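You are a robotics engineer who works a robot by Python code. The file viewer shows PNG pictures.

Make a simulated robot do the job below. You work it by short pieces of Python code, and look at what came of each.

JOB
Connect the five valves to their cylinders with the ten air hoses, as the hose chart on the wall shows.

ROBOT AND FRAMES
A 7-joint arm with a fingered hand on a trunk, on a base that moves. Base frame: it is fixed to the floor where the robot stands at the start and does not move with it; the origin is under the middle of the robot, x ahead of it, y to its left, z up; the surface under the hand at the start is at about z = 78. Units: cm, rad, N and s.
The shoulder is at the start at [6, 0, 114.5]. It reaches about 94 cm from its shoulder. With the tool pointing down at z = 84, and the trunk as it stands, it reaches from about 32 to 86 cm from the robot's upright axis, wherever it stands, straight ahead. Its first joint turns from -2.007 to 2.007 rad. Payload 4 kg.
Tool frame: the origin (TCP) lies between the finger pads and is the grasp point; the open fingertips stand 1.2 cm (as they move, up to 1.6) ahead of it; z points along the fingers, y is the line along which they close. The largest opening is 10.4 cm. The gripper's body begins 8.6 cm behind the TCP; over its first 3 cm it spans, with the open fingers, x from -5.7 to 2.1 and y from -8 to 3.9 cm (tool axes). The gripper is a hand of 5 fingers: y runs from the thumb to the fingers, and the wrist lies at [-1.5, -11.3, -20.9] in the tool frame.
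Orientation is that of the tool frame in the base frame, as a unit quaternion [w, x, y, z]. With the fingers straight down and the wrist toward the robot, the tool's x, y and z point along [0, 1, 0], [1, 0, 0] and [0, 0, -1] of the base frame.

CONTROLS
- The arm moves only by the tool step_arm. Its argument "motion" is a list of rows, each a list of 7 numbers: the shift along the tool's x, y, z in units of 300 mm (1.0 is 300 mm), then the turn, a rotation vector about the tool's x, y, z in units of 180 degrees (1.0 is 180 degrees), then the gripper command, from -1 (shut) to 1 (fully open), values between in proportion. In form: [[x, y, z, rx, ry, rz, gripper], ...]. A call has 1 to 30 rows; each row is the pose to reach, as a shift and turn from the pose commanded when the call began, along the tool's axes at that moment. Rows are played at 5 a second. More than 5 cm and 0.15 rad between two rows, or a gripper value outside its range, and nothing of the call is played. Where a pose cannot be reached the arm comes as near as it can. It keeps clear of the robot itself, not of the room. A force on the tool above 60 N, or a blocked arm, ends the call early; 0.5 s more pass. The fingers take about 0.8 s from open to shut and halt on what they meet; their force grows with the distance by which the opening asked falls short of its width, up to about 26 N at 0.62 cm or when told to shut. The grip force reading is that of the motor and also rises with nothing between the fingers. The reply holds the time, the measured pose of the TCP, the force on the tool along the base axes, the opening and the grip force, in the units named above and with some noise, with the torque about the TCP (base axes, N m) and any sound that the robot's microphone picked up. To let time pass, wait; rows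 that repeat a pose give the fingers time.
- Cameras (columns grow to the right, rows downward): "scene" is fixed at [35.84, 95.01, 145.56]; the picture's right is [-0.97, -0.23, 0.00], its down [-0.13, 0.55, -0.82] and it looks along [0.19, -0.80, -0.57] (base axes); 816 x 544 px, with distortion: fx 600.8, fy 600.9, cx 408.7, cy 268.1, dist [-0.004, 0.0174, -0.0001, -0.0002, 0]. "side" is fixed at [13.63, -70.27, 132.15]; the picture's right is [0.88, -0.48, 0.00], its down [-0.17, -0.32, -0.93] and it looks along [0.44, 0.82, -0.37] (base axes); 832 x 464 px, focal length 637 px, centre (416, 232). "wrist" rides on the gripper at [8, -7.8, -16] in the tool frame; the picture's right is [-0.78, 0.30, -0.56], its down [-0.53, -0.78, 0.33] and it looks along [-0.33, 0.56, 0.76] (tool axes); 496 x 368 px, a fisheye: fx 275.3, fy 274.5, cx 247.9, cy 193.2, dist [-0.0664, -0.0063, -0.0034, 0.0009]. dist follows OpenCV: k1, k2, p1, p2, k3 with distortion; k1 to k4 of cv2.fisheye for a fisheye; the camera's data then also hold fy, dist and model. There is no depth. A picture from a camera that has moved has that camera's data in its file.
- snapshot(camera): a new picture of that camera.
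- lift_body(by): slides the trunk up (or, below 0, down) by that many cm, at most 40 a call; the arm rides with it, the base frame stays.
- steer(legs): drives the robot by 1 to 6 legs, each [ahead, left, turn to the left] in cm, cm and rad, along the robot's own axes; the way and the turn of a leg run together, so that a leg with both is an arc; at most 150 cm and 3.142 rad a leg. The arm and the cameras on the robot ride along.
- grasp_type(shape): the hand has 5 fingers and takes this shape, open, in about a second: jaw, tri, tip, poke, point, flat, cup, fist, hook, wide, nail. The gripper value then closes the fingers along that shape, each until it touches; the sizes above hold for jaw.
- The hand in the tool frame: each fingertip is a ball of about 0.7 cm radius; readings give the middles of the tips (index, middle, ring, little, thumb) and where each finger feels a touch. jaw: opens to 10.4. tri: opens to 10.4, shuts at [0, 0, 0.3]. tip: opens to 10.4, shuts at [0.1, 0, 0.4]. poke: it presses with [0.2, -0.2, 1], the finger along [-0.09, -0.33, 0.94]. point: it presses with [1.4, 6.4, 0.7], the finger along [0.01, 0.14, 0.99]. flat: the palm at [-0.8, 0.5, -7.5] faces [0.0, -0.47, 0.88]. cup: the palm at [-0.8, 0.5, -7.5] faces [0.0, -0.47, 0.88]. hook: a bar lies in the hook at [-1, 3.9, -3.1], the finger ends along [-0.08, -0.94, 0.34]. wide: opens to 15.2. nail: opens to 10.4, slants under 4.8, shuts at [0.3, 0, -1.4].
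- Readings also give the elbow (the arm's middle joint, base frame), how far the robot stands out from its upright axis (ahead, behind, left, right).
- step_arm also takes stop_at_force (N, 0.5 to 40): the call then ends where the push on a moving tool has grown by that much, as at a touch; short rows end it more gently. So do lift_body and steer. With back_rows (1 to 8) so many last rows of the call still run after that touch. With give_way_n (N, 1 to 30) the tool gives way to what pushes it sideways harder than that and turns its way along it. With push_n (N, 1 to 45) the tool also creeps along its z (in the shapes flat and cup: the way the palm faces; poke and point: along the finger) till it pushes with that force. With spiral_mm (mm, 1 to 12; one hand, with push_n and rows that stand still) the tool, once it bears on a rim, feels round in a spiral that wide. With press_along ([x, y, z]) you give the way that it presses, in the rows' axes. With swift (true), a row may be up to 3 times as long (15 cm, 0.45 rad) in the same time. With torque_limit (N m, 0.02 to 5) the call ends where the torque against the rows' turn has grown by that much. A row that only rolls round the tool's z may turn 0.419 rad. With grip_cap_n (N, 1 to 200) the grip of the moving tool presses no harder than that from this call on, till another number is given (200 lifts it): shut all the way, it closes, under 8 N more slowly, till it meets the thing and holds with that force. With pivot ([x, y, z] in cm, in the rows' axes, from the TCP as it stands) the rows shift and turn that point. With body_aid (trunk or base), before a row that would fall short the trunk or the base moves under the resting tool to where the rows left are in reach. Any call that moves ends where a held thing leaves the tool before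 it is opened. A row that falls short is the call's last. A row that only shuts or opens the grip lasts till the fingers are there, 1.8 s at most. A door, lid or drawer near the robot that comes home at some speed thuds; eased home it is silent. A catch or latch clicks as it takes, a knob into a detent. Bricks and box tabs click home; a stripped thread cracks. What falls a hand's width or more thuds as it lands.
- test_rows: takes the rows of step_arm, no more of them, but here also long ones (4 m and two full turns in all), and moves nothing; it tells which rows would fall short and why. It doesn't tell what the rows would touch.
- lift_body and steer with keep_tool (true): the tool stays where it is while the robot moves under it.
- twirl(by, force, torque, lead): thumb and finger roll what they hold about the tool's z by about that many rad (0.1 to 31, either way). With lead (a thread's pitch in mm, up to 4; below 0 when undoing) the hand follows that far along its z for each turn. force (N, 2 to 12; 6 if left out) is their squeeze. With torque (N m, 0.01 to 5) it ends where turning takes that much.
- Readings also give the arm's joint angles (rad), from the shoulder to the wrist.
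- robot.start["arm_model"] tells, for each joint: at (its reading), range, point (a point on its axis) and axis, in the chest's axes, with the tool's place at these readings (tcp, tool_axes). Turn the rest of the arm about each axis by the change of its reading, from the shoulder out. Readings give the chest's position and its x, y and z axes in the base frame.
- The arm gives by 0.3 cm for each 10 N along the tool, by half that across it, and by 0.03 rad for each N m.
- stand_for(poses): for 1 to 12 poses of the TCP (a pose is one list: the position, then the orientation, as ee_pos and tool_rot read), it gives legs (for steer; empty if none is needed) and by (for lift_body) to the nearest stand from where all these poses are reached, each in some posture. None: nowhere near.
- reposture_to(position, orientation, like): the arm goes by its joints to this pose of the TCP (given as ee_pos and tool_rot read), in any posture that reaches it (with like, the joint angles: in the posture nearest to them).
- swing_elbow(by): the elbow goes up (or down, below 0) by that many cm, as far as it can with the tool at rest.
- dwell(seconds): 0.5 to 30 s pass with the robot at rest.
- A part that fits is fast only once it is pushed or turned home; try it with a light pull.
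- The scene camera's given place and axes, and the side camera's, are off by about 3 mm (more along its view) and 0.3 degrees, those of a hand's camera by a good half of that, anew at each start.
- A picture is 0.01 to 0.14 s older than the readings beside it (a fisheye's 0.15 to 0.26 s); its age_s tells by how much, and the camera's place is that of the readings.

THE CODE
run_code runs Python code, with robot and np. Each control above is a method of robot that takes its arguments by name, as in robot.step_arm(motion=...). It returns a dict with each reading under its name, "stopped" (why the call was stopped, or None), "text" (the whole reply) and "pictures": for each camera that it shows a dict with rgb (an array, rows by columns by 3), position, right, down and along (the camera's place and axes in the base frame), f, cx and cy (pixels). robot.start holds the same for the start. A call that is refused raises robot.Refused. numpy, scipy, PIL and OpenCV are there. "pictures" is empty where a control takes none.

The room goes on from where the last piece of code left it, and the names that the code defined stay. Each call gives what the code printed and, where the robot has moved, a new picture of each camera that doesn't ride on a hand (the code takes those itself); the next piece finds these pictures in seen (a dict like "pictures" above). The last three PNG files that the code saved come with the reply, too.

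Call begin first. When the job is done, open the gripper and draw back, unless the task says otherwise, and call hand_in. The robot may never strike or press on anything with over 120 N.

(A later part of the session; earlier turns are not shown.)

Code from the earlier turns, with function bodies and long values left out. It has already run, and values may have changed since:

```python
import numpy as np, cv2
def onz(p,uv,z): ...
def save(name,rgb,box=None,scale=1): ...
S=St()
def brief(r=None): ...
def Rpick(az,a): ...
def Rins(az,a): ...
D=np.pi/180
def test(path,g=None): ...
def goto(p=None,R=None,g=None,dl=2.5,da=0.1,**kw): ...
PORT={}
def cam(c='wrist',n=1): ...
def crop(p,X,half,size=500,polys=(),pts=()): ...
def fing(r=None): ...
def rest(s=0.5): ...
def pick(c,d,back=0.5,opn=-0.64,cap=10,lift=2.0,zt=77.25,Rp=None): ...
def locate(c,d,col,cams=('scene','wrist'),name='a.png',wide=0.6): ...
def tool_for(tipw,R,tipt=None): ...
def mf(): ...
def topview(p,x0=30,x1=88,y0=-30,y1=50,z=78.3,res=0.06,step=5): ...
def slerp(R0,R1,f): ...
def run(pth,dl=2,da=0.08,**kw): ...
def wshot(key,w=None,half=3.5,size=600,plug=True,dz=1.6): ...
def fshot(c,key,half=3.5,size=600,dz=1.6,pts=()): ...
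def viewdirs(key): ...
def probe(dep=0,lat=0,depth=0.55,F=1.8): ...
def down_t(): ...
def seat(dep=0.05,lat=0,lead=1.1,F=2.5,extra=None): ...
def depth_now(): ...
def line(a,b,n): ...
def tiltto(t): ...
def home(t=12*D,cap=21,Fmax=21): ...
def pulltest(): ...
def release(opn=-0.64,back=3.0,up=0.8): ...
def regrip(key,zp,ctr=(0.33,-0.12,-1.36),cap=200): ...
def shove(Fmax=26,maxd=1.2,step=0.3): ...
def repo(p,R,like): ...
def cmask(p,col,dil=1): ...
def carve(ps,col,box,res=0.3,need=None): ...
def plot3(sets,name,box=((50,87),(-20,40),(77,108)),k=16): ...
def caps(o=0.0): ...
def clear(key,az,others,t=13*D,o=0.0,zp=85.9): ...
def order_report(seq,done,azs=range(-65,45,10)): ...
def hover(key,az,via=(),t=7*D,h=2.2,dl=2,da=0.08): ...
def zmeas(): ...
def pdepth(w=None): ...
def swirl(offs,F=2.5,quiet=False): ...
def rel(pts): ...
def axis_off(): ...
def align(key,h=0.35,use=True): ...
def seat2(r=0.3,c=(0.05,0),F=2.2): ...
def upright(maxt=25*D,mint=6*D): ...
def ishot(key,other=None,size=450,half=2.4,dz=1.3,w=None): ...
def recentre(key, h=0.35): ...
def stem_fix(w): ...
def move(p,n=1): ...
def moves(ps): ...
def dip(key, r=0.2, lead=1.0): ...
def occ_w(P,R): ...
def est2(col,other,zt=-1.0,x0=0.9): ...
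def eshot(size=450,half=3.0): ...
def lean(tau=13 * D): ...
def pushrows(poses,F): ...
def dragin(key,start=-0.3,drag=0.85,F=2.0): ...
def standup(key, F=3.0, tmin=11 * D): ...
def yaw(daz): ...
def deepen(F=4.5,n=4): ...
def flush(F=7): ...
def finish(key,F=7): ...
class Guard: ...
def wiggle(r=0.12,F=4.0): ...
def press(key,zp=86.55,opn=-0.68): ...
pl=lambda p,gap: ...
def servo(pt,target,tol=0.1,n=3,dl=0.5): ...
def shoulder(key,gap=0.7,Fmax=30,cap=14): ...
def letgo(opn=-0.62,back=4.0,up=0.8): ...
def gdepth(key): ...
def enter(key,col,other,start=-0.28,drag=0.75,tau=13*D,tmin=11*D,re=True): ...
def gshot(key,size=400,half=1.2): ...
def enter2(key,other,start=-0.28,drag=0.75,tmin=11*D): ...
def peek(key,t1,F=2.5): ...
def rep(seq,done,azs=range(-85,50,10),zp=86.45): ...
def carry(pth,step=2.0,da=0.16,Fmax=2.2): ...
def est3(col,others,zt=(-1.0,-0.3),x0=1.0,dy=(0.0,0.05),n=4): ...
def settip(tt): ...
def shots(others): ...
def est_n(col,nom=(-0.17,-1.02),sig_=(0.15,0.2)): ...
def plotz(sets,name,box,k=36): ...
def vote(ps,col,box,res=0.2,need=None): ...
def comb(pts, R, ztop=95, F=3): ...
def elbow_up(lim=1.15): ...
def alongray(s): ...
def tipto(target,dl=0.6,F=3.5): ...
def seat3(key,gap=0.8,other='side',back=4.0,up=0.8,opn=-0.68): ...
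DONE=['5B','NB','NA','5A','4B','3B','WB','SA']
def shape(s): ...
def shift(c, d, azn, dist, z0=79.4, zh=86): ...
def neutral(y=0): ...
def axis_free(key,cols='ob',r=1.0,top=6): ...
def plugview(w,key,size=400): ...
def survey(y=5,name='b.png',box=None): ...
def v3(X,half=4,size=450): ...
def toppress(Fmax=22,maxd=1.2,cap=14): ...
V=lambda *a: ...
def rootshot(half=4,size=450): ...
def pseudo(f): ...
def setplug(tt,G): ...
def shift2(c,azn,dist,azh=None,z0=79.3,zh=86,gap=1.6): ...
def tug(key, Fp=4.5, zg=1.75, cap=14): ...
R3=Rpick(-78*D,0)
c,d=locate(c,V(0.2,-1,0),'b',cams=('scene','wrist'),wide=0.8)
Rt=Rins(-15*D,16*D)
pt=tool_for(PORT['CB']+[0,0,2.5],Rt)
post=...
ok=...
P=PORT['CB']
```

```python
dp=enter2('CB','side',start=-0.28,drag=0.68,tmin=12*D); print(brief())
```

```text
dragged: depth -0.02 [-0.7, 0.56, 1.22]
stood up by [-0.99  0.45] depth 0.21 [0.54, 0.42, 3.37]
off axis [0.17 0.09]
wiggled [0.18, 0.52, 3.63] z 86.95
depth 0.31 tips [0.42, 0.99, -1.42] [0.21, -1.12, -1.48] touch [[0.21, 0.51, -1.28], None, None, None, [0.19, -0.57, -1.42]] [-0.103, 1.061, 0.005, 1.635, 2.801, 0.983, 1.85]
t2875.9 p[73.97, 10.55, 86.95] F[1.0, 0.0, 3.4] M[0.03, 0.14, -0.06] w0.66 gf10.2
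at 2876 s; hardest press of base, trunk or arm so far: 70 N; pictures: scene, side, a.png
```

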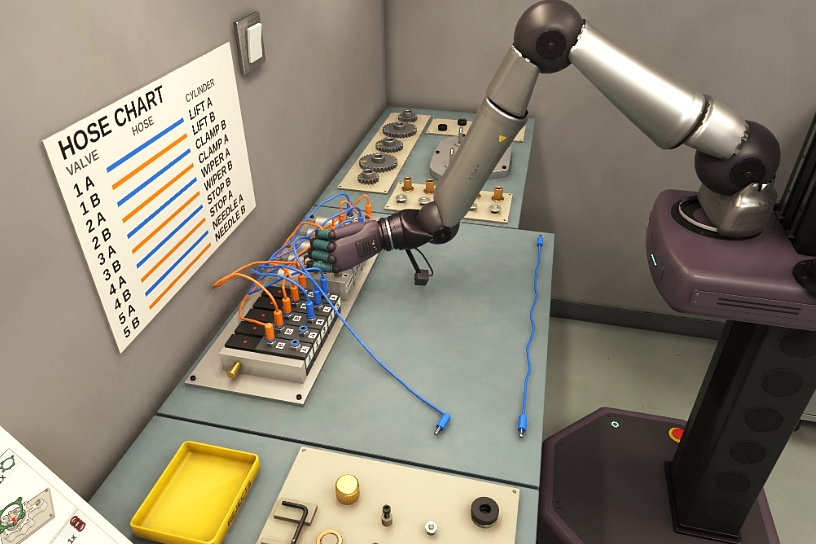

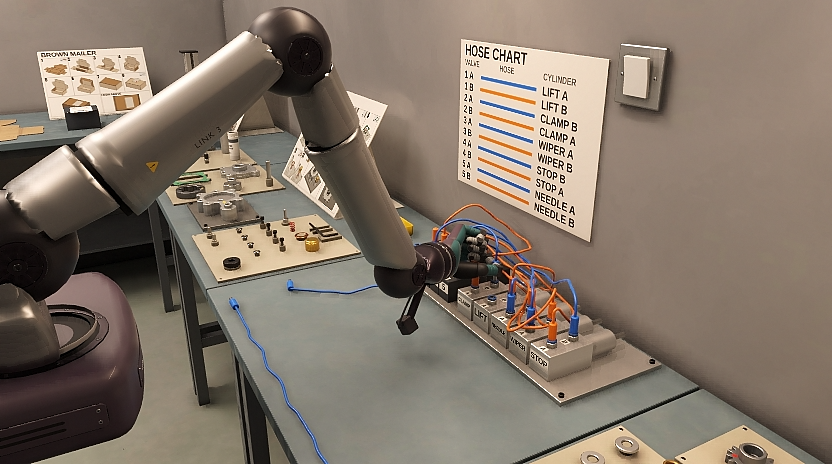

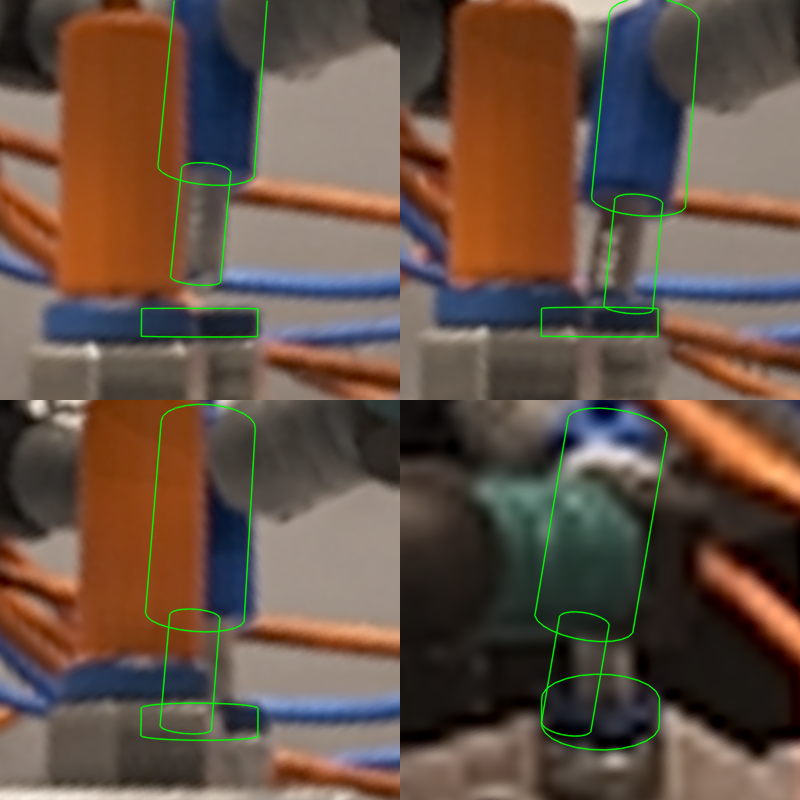

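```python
wiggle(r=0.12,F=5.5); print('depth %.2f'%gdepth('CB'),fing(),brief())
w=cam(n=3); save('a.png',np.hstack([wshot('CB',w,plug=False,half=2.4,size=400,dz=1.3),fshot('side','CB',2.4,400,1.3),wshot('CB',w,plug=False,half=6,size=400,dz=2)]))
```

```text
wiggled [0.45, 1.17, 4.61] z 86.97
depth 0.40 tips [0.42, 0.99, -1.42] [0.21, -1.12, -1.48] touch [[0.33, 0.46, -1.18], None, None, None, [0.2, -0.57, -1.42]] t2879.4 p[74.0, 10.57, 86.97] F[-0.4, 1.5, 4.4] M[0.05, 0.13, -0.06] w0.66 gf9.2
at 2879 s; hardest press of base, trunk or arm so far: 70 N; pictures: scene, side, a.png
```

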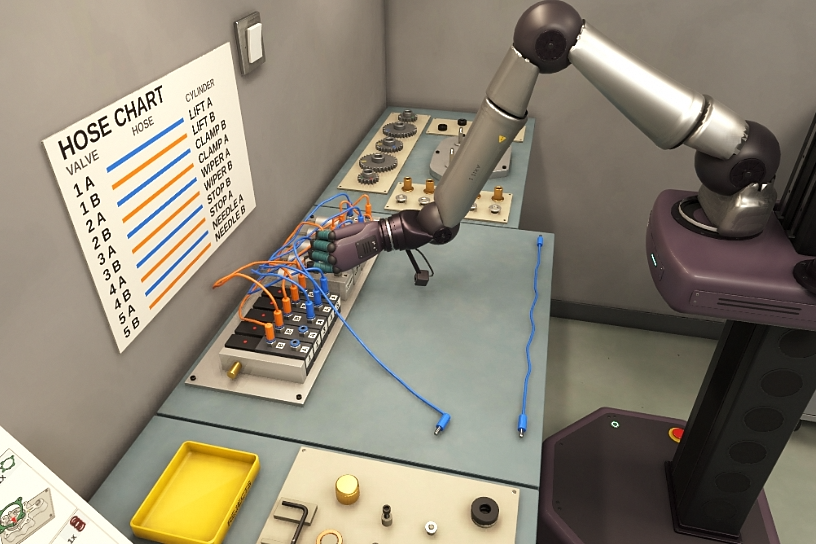

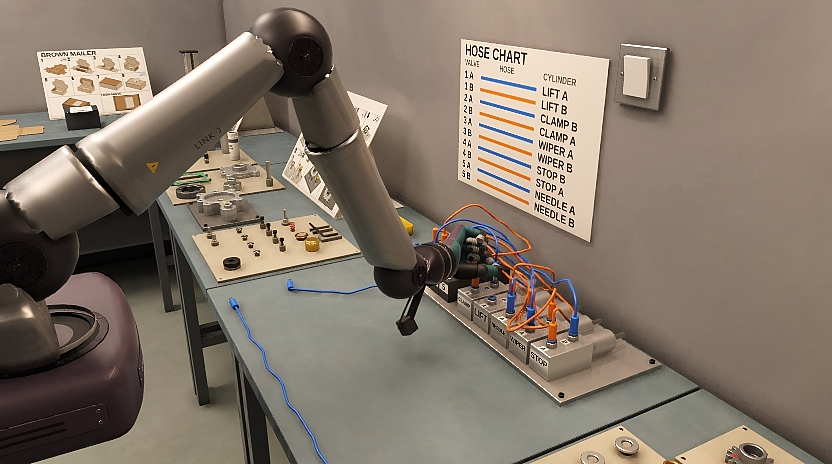

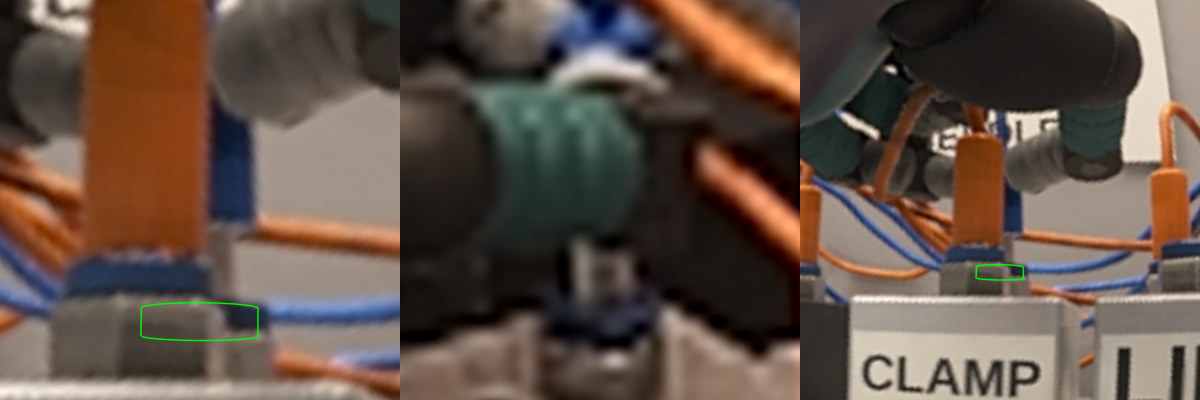

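```python
peek('CB',21*D,F=3.5); wiggle(r=0.12,F=5.0); print('depth %.2f'%gdepth('CB'),fing(),brief())
w=cam(n=3); save('a.png',np.hstack([wshot('CB',w,plug=False,half=2.4,size=400,dz=1.3),fshot('side','CB',2.4,400,1.3),wshot('CB',w,plug=False,half=6,size=400,dz=2)])); print(S.r['joint angles'])
```

```text
[1.46, 0.22, 3.16] tips [0.42, 0.99, -1.42] [0.21, -1.12, -1.48] touch [[0.29, 0.52, -1.14], None, None, None, [0.25, -0.56, -1.3]] depth 0.51
wiggled [0.43, 0.45, 4.69] z 86.46
depth 0.71 tips [0.42, 0.99, -1.42] [0.21, -1.12, -1.48] touch [[0.35, 0.53, -1.23], None, None, None, [0.22, -0.67, -1.4]] t2885.3 p[73.94, 10.62, 86.46] F[0.6, 0.8, 4.7] M[0.03, 0.06, -0.03] w0.66 gf10.1 
[-0.058, 1.014, 0.051, 1.621, 2.707, 0.799, 1.977]
at 2886 s; hardest press of base, trunk or arm so far: 70 N; pictures: scene, side, a.png
```

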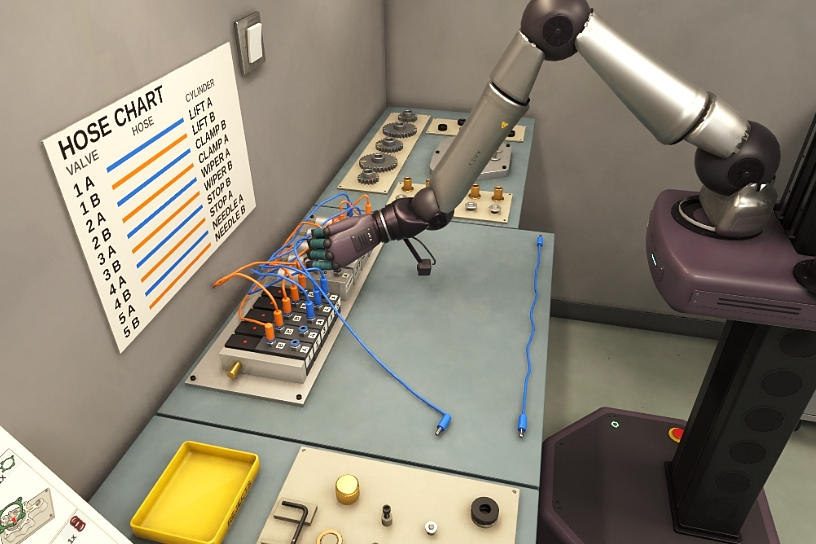

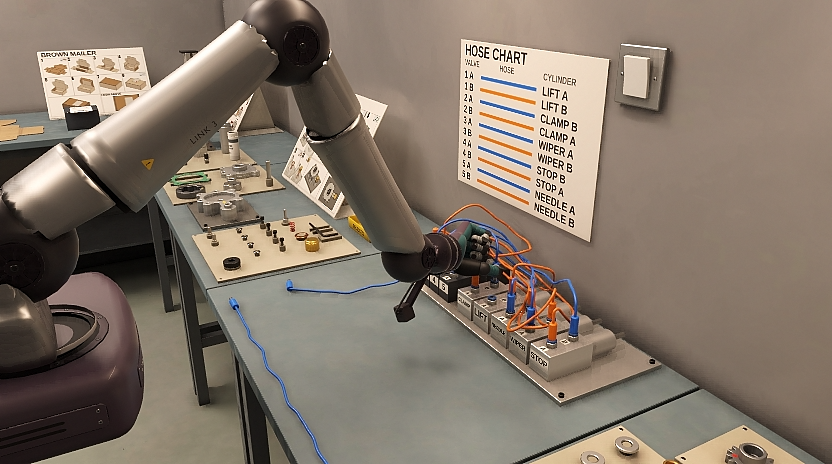

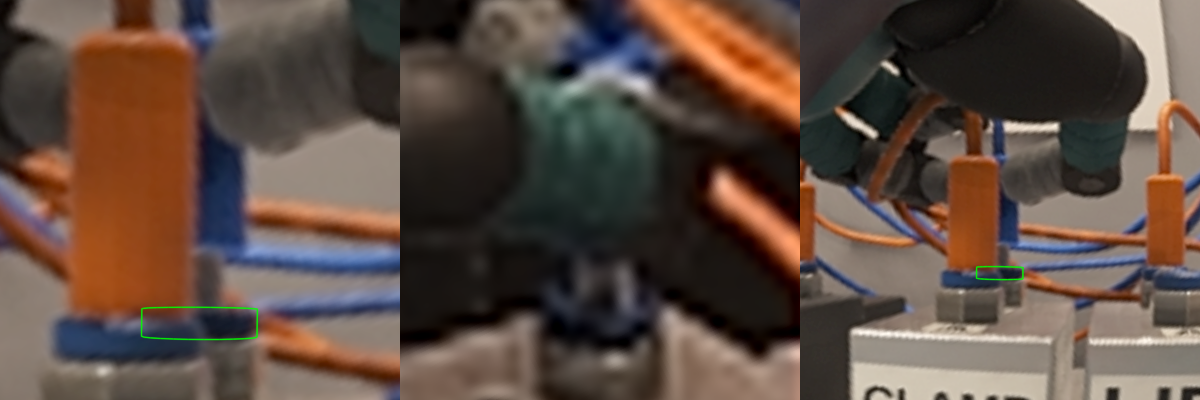

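```python
sn=seat3('CB',gap=0.73,other='side',back=1.8,up=1.2)
if sn:
    goto(S.p-1.0*S.z+[0,0,5],dl=0.8,stop_at_force=4); rest(); print(brief()); save('b.png',np.hstack([crop(cam('side',2),[72,11,88],8,500),crop(cam('scene',2),[72,12,88],10,500),wshot('CB',plug=False,half=7,size=500,dz=3)]))
```

```text
left [0.03 0.13 0.18]
t2895.9 p[74.24, 10.45, 88.02] F[-0.1, 0.0, 0.9] M[-0.01, 0.04, 0.02] w0.01 gf14.4  [0.22, -0.5, 0.56] tips [0.4, 0.2, -1.41] [0.34, -0.72, -1.58] touch None
 push 0.07 [-0.09, -0.01, 3.37] [] w 0.01
 push 0.07 [0.21, -0.06, 5.05] [] w 0.01
 push 0.37 [0.07, -0.23, 8.7] [] w 0.01
 push 0.44 [-0.25, -0.44, 10.79] [] w 0.01
 push 0.60 [-0.5, -0.81, 14.46] [] w 0.01
 push 0.93 [-0.43, -0.55, 13.06] ['heard: snap'] w 0.01
tips [0.48, 0.21, -1.45] [0.18, -0.75, -1.81] touch [[0.77, 0.07, -1.36], None, None, None, None]
SNAP
released t2908.5 p[72.53, 11.0, 88.79] F[-0.9, -0.1, -1.0] M[-0.02, 0.06, -0.04] w1.93 gf0.1 
t2912.6 p[71.7, 11.27, 93.88] F[-0.7, 0.7, -0.2] M[-0.03, -0.02, 0.02] w1.93 gf0.0
at 2913 s; hardest press of base, trunk or arm so far: 70 N; pictures: scene, side, a.png, b.png
```

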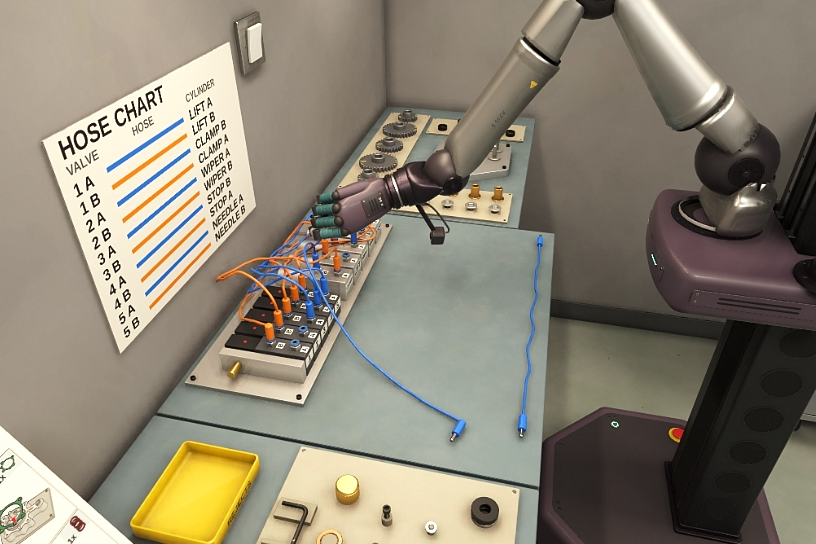

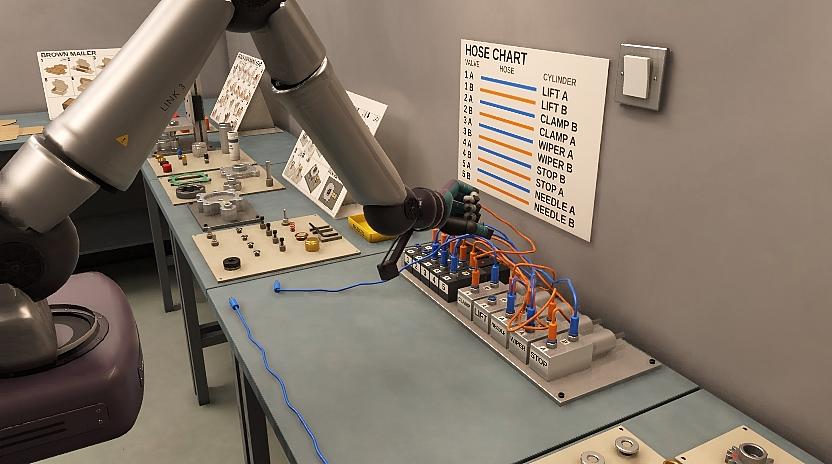

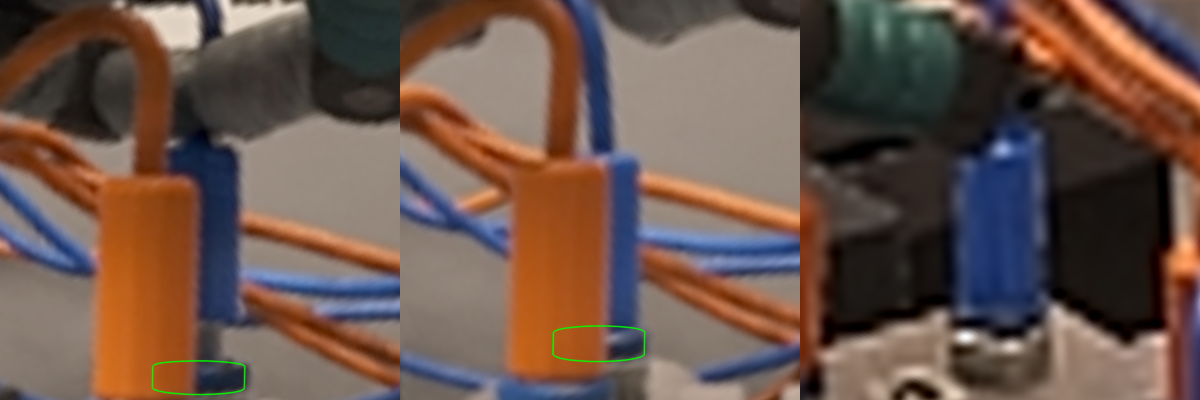

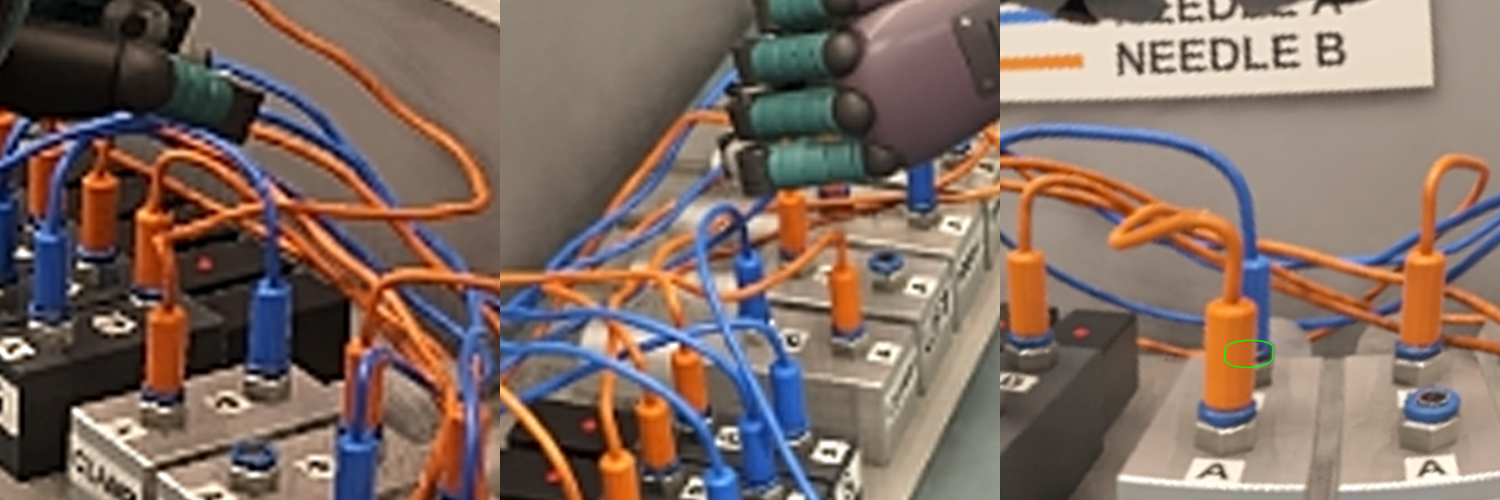

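```python
run([(V(62,10,102),S.R)]); neutral(20)
X=np.array(onz(cam('scene',2),(459,428),78.5)); print(X)
run([(np.r_[X[:2]+[2,-2],89],Rpick(100*D,0))]); elbow_up(); rest()
c,d=locate(X,V(0.45,0.9,0),'b',cams=('scene','wrist'),wide=1.2,name=None)
save('a.png',np.hstack([topview(cam(n=2),x0=30,x1=54,y0=22,y1=46,res=0.04),topview(cam('scene',2),x0=30,x1=54,y0=22,y1=46,res=0.04)]))
```

```text
reposture t2921.2 p[53.03, 20.03, 106.95] F[-0.4, 0.4, 0.2] M[-0.02, -0.04, 0.02] w1.93 gf0.0  [-0.654, 0.229, -0.208, 1.744, -0.389, 0.621, 0.721] [12.36, 4.98, 141.69]
[41.83 37.28 78.5 ]
elbow [13.21, 19.47, 135.85] [-1.222, 0.627, -0.45, 1.873, -0.723, 0.257, 1.407]
plug [41.9  37.21 78.52] [0.23 0.97 0.02] az 77 q 0.22
at 2925 s; hardest press of base, trunk or arm so far: 70 N; pictures: scene, side, a.png
```

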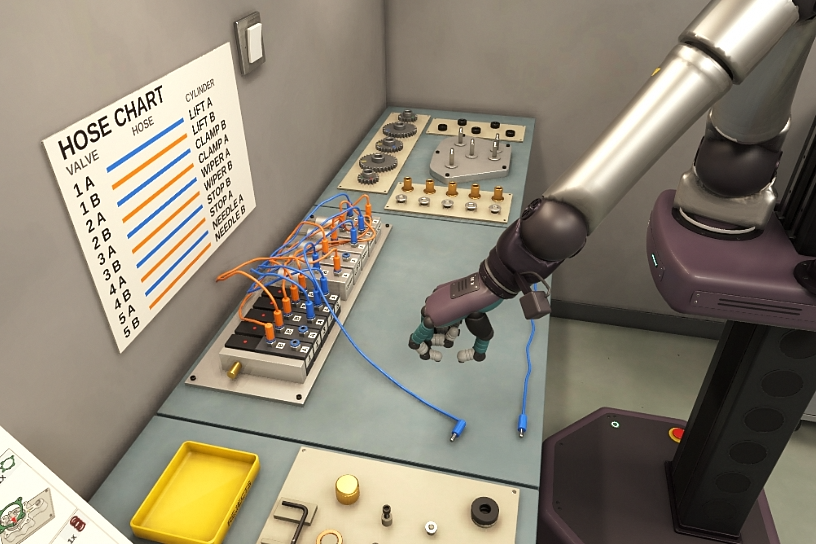

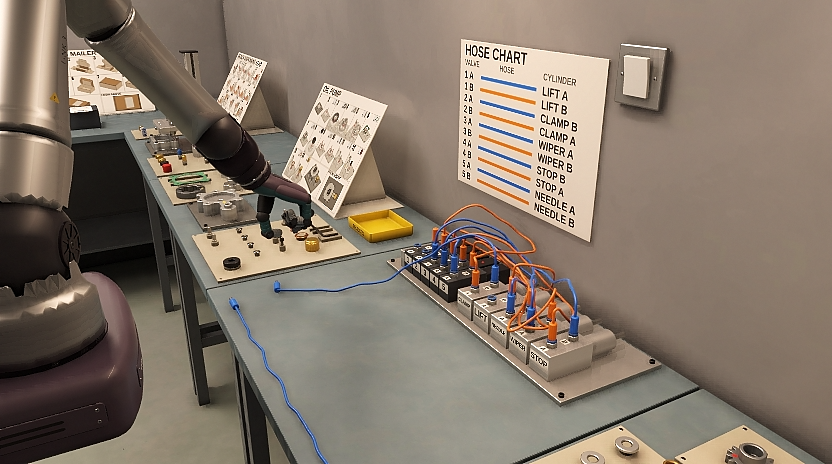

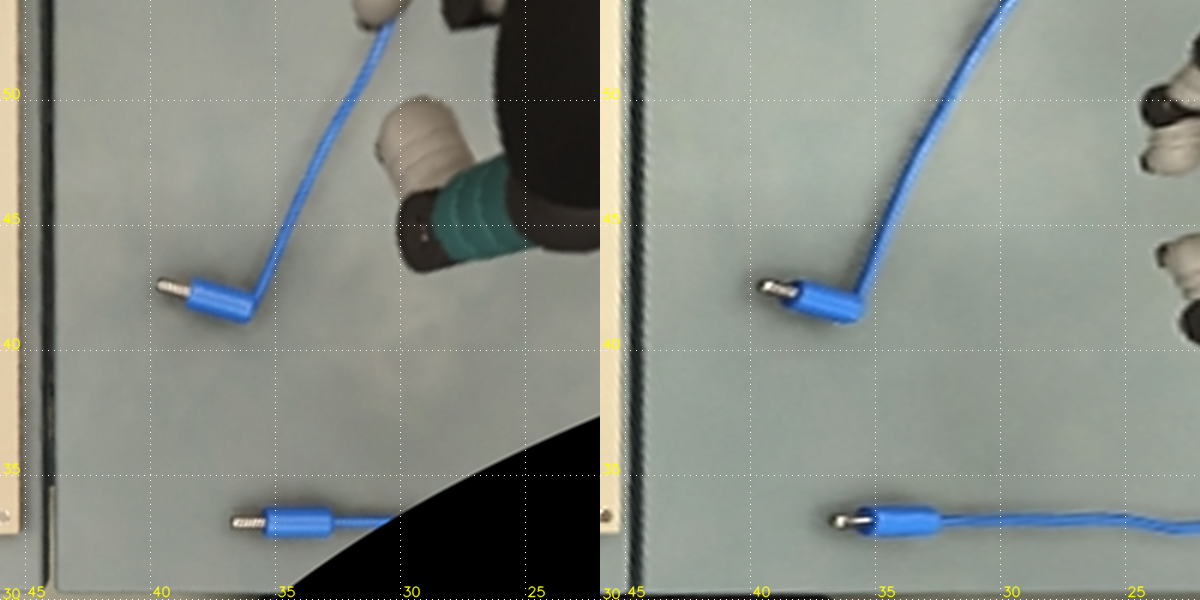

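```python
ok=shift2(c+1.5*d,180*D,2.0,azh=0*D,gap=1.8)
a=topview(cam('scene',2),x0=32,x1=52,y0=26,y1=46,res=0.04)
run([(S.p+[2,-2,3],Rpick(45*D,0))]); rest()
root=c-1.25*d; d=V(np.cos(118*D),np.sin(118*D),0); c=root+1.25*d
c,d=locate(c,d,'b',cams=('scene','wrist'),wide=1.2,name=None)
save('a.png',np.hstack([a,topview(cam('scene',2),x0=32,x1=52,y0=26,y1=46,res=0.04),topview(cam(n=2),x0=32,x1=52,y0=26,y1=46,res=0.04)]))
```

```text
elbow [18.53, 29.16, 122.0] [-1.175, 1.14, -0.513, 0.988, 0.038, 1.578, 2.388]
t2940.1 p[43.92, 38.43, 79.31] F[0.2, -1.3, -0.2] M[0.01, -0.03, -0.03] w0.01 gf4.8 
t2942.9 p[41.68, 38.27, 79.5] F[-0.1, -0.1, -0.3] M[0.02, -0.01, -0.02] w0.01 gf5.1 
plug [40.79 37.07 78.53] [-0.24  0.97 -0.02] az 104 q 0.20
at 2951 s; hardest press of base, trunk or arm so far: 70 N; pictures: scene, side, a.png
```

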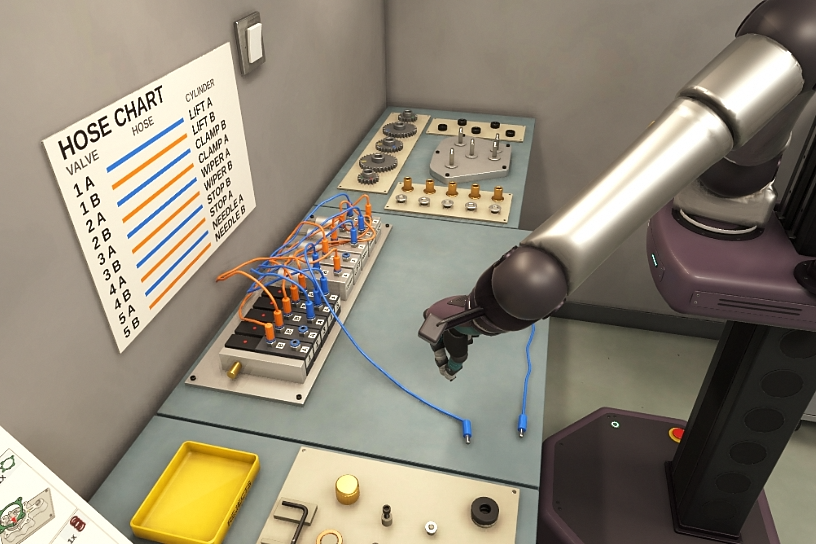

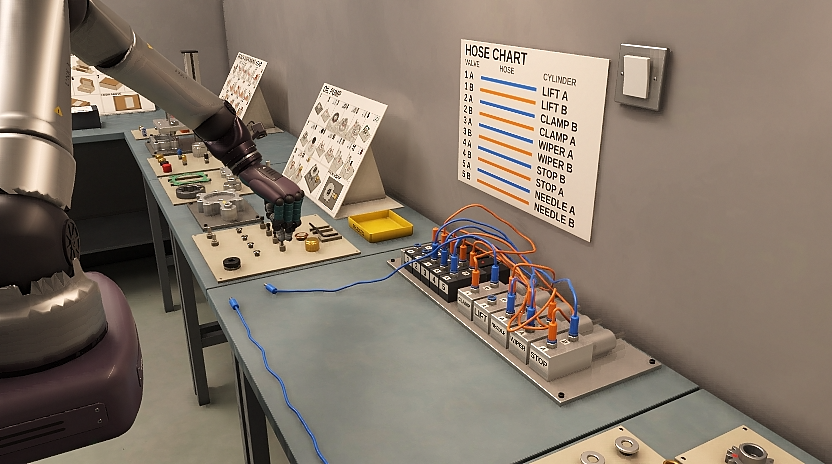

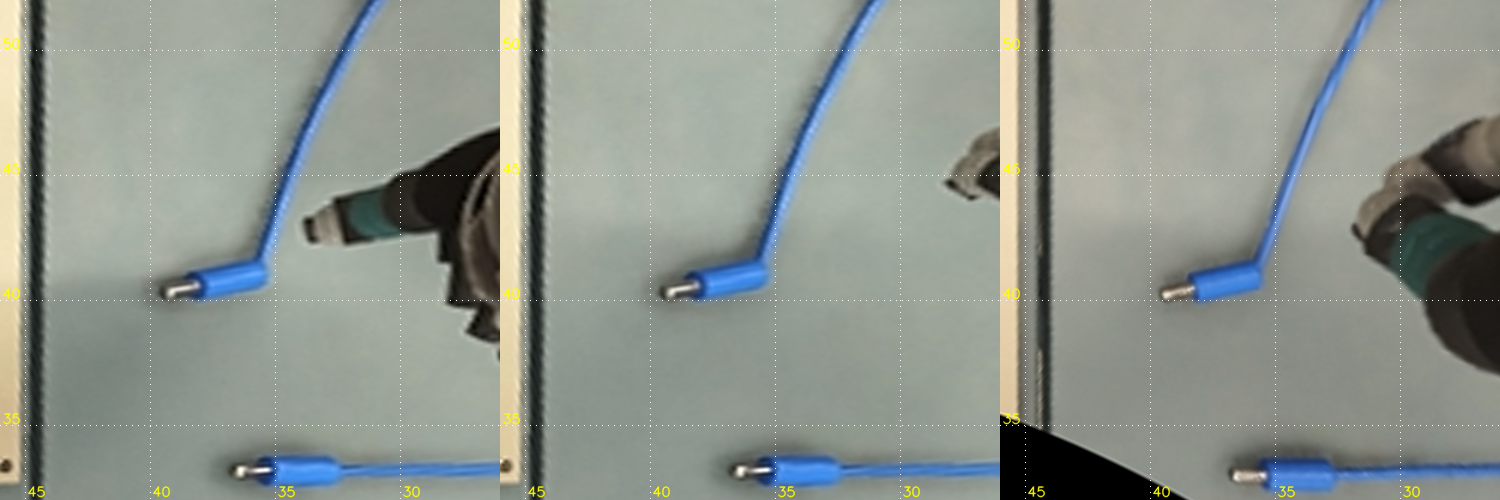

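```python
ok=shift2(c+2.0*d,215*D,2.9,azh=35*D,gap=1.7,z0=79.15)
run([(S.p+[3,-2,3],Rpick(70*D,0))]); rest()
root=c-1.25*d; d=V(np.cos(150*D),np.sin(150*D),0); c=root+1.25*d
c,d=locate(c,d,'b',cams=('scene','wrist'),wide=1.2,name=None)
save('a.png',np.hstack([topview(cam('scene',2),x0=32,x1=52,y0=26,y1=46,res=0.04),topview(cam(n=2),x0=32,x1=52,y0=26,y1=46,res=0.04)]))
```

```text
elbow [12.65, 28.48, 126.76] [-1.335, 0.986, -0.49, 1.309, -0.204, 1.176, 2.058]
t2959.9 p[41.69, 39.98, 79.26] F[-0.3, -0.1, 0.0] M[0.0, 0.01, 0.0] w0.01 gf4.7 
t2963.2 p[39.2, 37.98, 79.2] F[0.8, -0.1, -0.7] M[-0.02, 0.0, 0.01] w0.01 gf4.6 
plug [40.06 36.35 78.53] [-0.75  0.66  0.  ] az 138 q 0.14
at 2971 s; hardest press of base, trunk or arm so far: 70 N; pictures: scene, side, a.png
```

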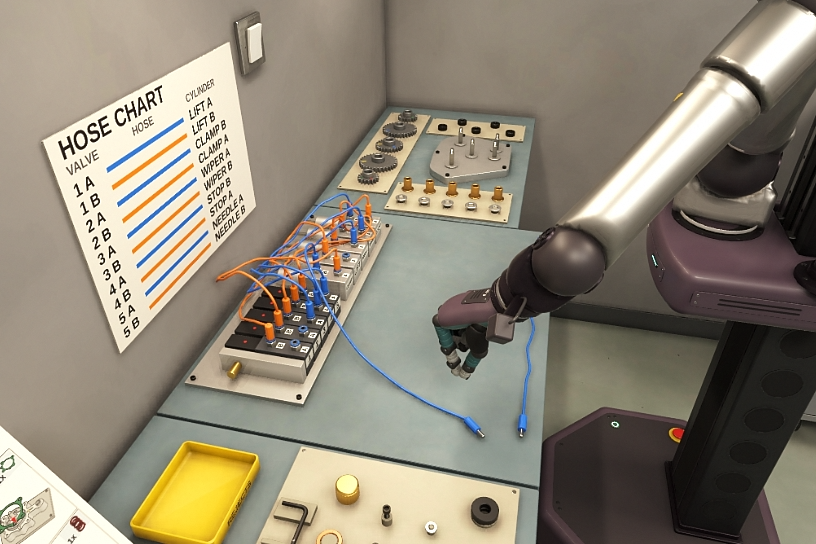

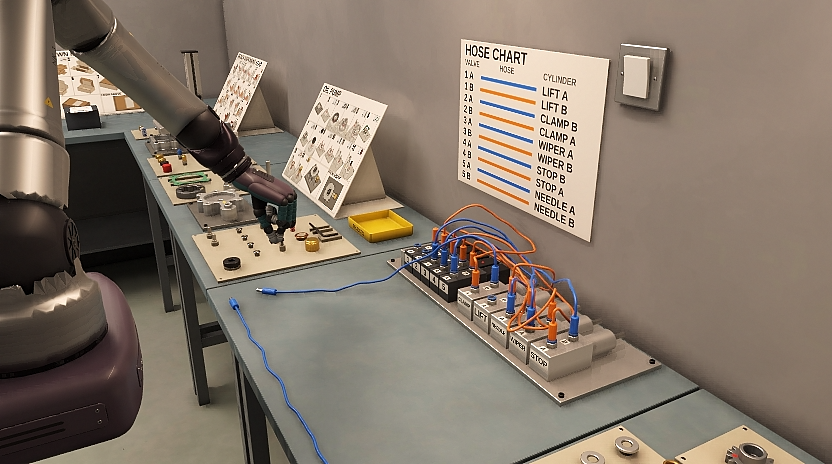

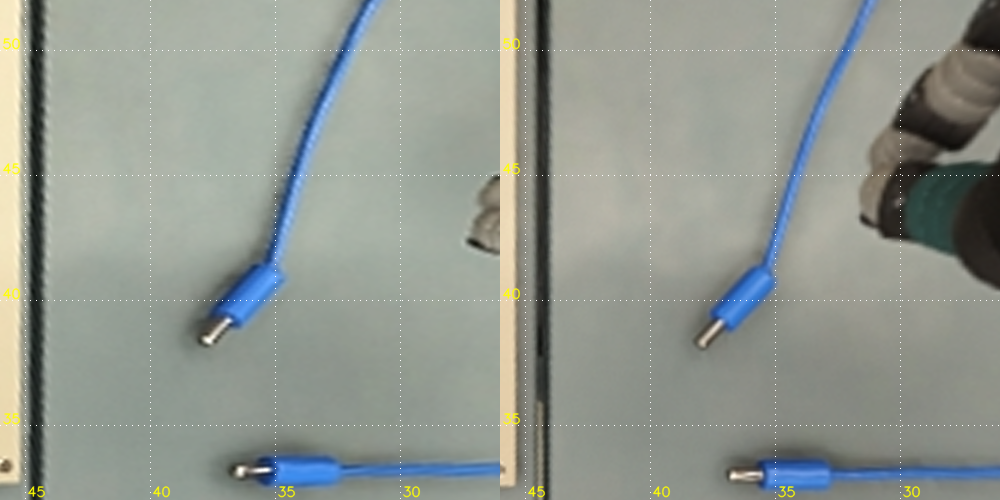

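```python
shape('nail')
ok=run([(np.r_[c[:2]+[0.5,0],86],Rpick(138*D,0))]); elbow_up()
c,d=locate(c,d,'b',cams=('scene','wrist'),wide=0.8,name=None)
ok=ok and pick(c,d,back=0.58,opn=-0.66); print(ok,S.r['joint angles'])
if ok and S.r['gripper_force']>8:
    ok=run([(S.p+[0,0,1.5],Rpick(166*D,0)),(S.p+[1,-0.3,5],Rpick(166*D,0))],dl=1.0); rest(); a=rootshot(6,400)
    ok=run([(V(44,33,90),Rpick(166*D,0)),(V(50,29,98),Rins(0*D,50*D))],dl=1.5); rest(); elbow_up(); print(brief(),fing(),mf())
    save('a.png',np.vstack([a,rootshot(6,400)]))
```

```text
elbow [17.23, 17.2, 135.75] [-1.0, 0.628, -0.291, 1.96, -1.134, -0.197, 1.173]
plug [40.1  36.21 78.41] [-0.75  0.67  0.01] az 138 q 0.13
!! follow ended: ep 0.44 er 0.003 t2985.0 p[40.74, 35.67, 77.33] F[0.8, 1.1, 2.8] M[0.03, -0.03, -0.01] w1.68 gf0.1 STOP stopped in row 8: the force on the tool changed by as much as was asked; the commanded pose now lies on the row's line, as far along as the tool got
down t2985.0 p[40.74, 35.67, 77.33] F[0.8, 1.1, 2.8] M[0.03, -0.03, -0.01] w1.68 gf0.1 STOP stopped in row 8: the force on the tool changed by as much as was asked; the commanded pose now lies on the row's line, as far along as the tool got tips [0.27, 1.64, -1.33] [0.24, -1.64, -1.5] touch [[0.61, 1.11, -0.53], None, None, None, None]
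shut t2986.6 p[40.77, 35.62, 77.33] F[0.5, 0.1, 3.4] M[0.0, 0.06, -0.01] w0.70 gf4.7  tips [0.33, 0.94, -1.39] [0.19, -1.26, -1.48] touch [[0.38, 0.59, -1.23], None, None, None, [0.31, -0.68, -1.38]]
up t2988.8 p[40.85, 35.55, 79.14] F[-0.5, -0.5, -0.5] M[0.02, -0.03, -0.02] w0.56 gf9.8  tips [0.39, 0.91, -1.5] [0.3, -1.17, -1.49] touch [[0.25, 0.44, -1.34], None, None, None, [0.36, -0.71, -1.31]]
True [-1.121, 0.848, -0.45, 1.958, -0.792, -0.403, 0.934]
elbow [13.67, 11.13, 139.82] [-0.96, 0.401, -0.536, 2.032, -1.22, -0.476, 0.143]
t2996.1 p[49.92, 29.01, 97.82] F[0.2, 0.1, -0.5] M[0.01, -0.02, 0.04] w0.57 gf10.0  tips [0.4, 0.88, -1.27] [0.3, -1.17, -1.49] touch [[0.29, 0.34, -1.14], None, None, None, [0.31, -0.66, -1.29]] [-0.22, 0.24, -0.4]
at 2996 s; hardest press of base, trunk or arm so far: 70 N; pictures: scene, side, a.png
```

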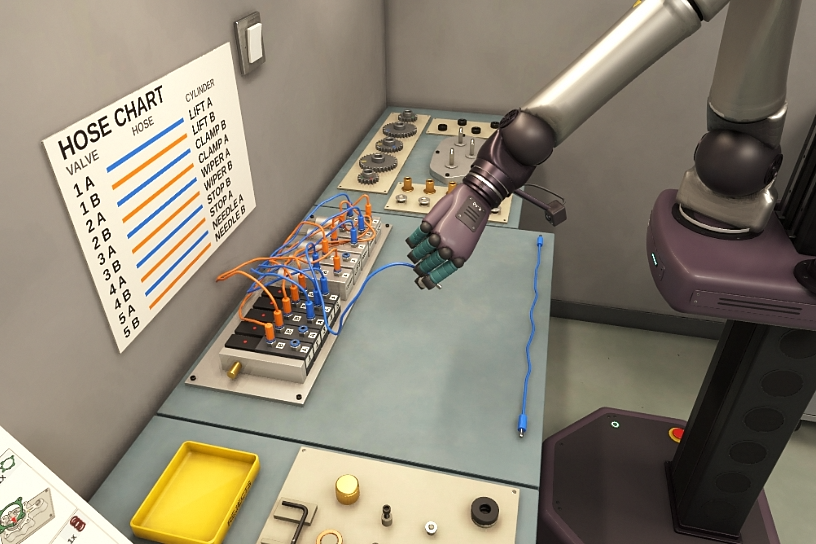

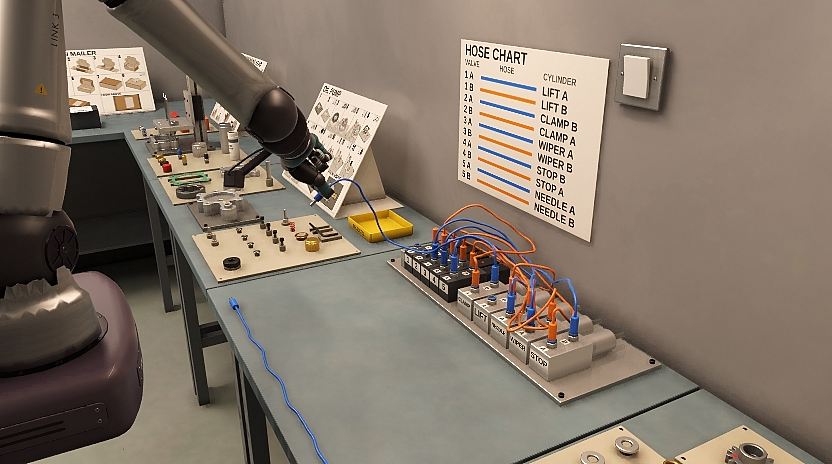

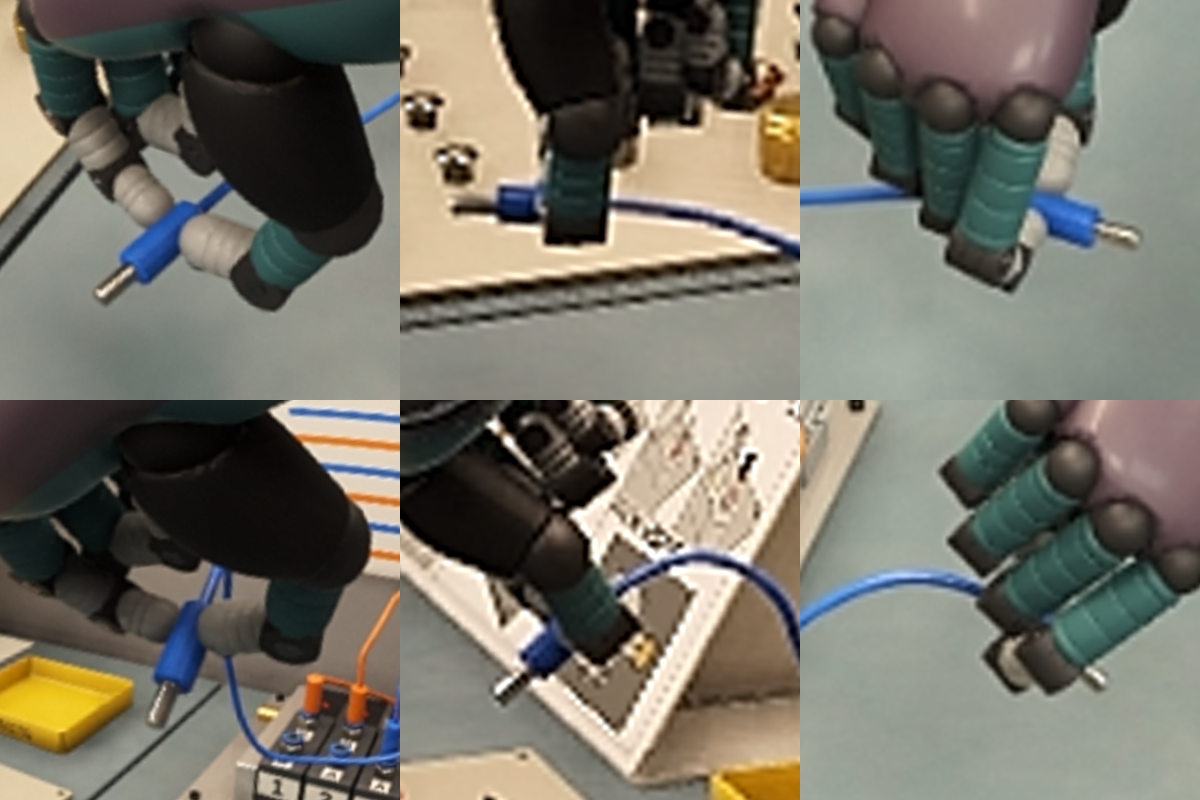

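```python
ok=carry([([58,28,108],Rins(0*D,35*D)),([70,33,114],Rins(0*D,25*D)),([80,37,113],Rins(-15*D,22*D))],step=2.0); elbow_up()
a=crop(cam('side',2),[76,22,99],20,500)
Ra=Rins(-44*D,17*D); P=PORT['2A']; pt=tool_for(P+[0,0,2.5],Ra)
pth=[(V(80.5,32,106),Rins(-22*D,20*D)),(V(79.5,29,100),Rins(-36*D,18*D)),(V(74,29,99),Ra),(V(69,28,96),Ra)]
print(test(pth+[(pt,Ra),(pt-[0,0,3.5],Rins(-44*D,12*D))])['text'][:100])
ok=ok and carry(pth,step=2.0); elbow_up(1.2)
est_n('b'); save('a.png',shots(['side'])); save('b.png',np.hstack([a,crop(cam('scene',2),[74,20,88],16,500),wshot('2A',S.w,half=8,size=500,dz=3)]))
```

```text
carried t3018.7 p[80.12, 37.2, 113.04] F[0.0, 0.7, -0.5] M[0.0, 0.01, 0.01] w0.54 gf9.6  [-0.07, 0.01, 0.12] tips [0.47, 0.93, -1.2] [0.22, -1.18, -1.48] touch [[0.24, 0.35, -1.04], None, None, None, [0.17, -0.75, -1.24]] [-0.855, 0.986, -0.787, 0.913, -1.751, -0.241, 1.021]
elbow [27.41, 17.37, 129.2] [-0.677, 0.895, -0.333, 0.915, -2.705, -0.099, 1.634]
every row is in reach
fingertips at the last pose, as now bent (base frame): [[70.0, 27.9, 85.9], [6
carried t3038.0 p[69.08, 27.77, 95.89] F[0.7, 0.9, 0.7] M[0.01, -0.02, 0.0] w0.55 gf10.1  [-0.03, -0.13, -0.27] tips [0.47, 0.93, -1.2] [0.31, -1.2, -1.55] touch [[0.22, 0.43, -1.22], None, None, None, [0.33, -0.69, -1.22]] [-1.232, 1.173, -0.925, 1.435, -1.562, 0.332, 1.257]
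elbow [26.68, 18.78, 128.43] [-0.735, 0.93, -0.082, 1.436, -1.991, 0.82, 1.073]
tip_t [ 3.59 -0.28 -1.02] d_t [ 1.   -0.06 -0.06] q 0.27
stem fix -0.10 (score 144) tip_t [ 3.59 -0.17 -1.08]
est_n tip [ 3.58 -0.15 -1.04] miss 0.02
at 3040 s; hardest press of base, trunk or arm so far: 70 N; pictures: scene, side, a.png, b.png
```

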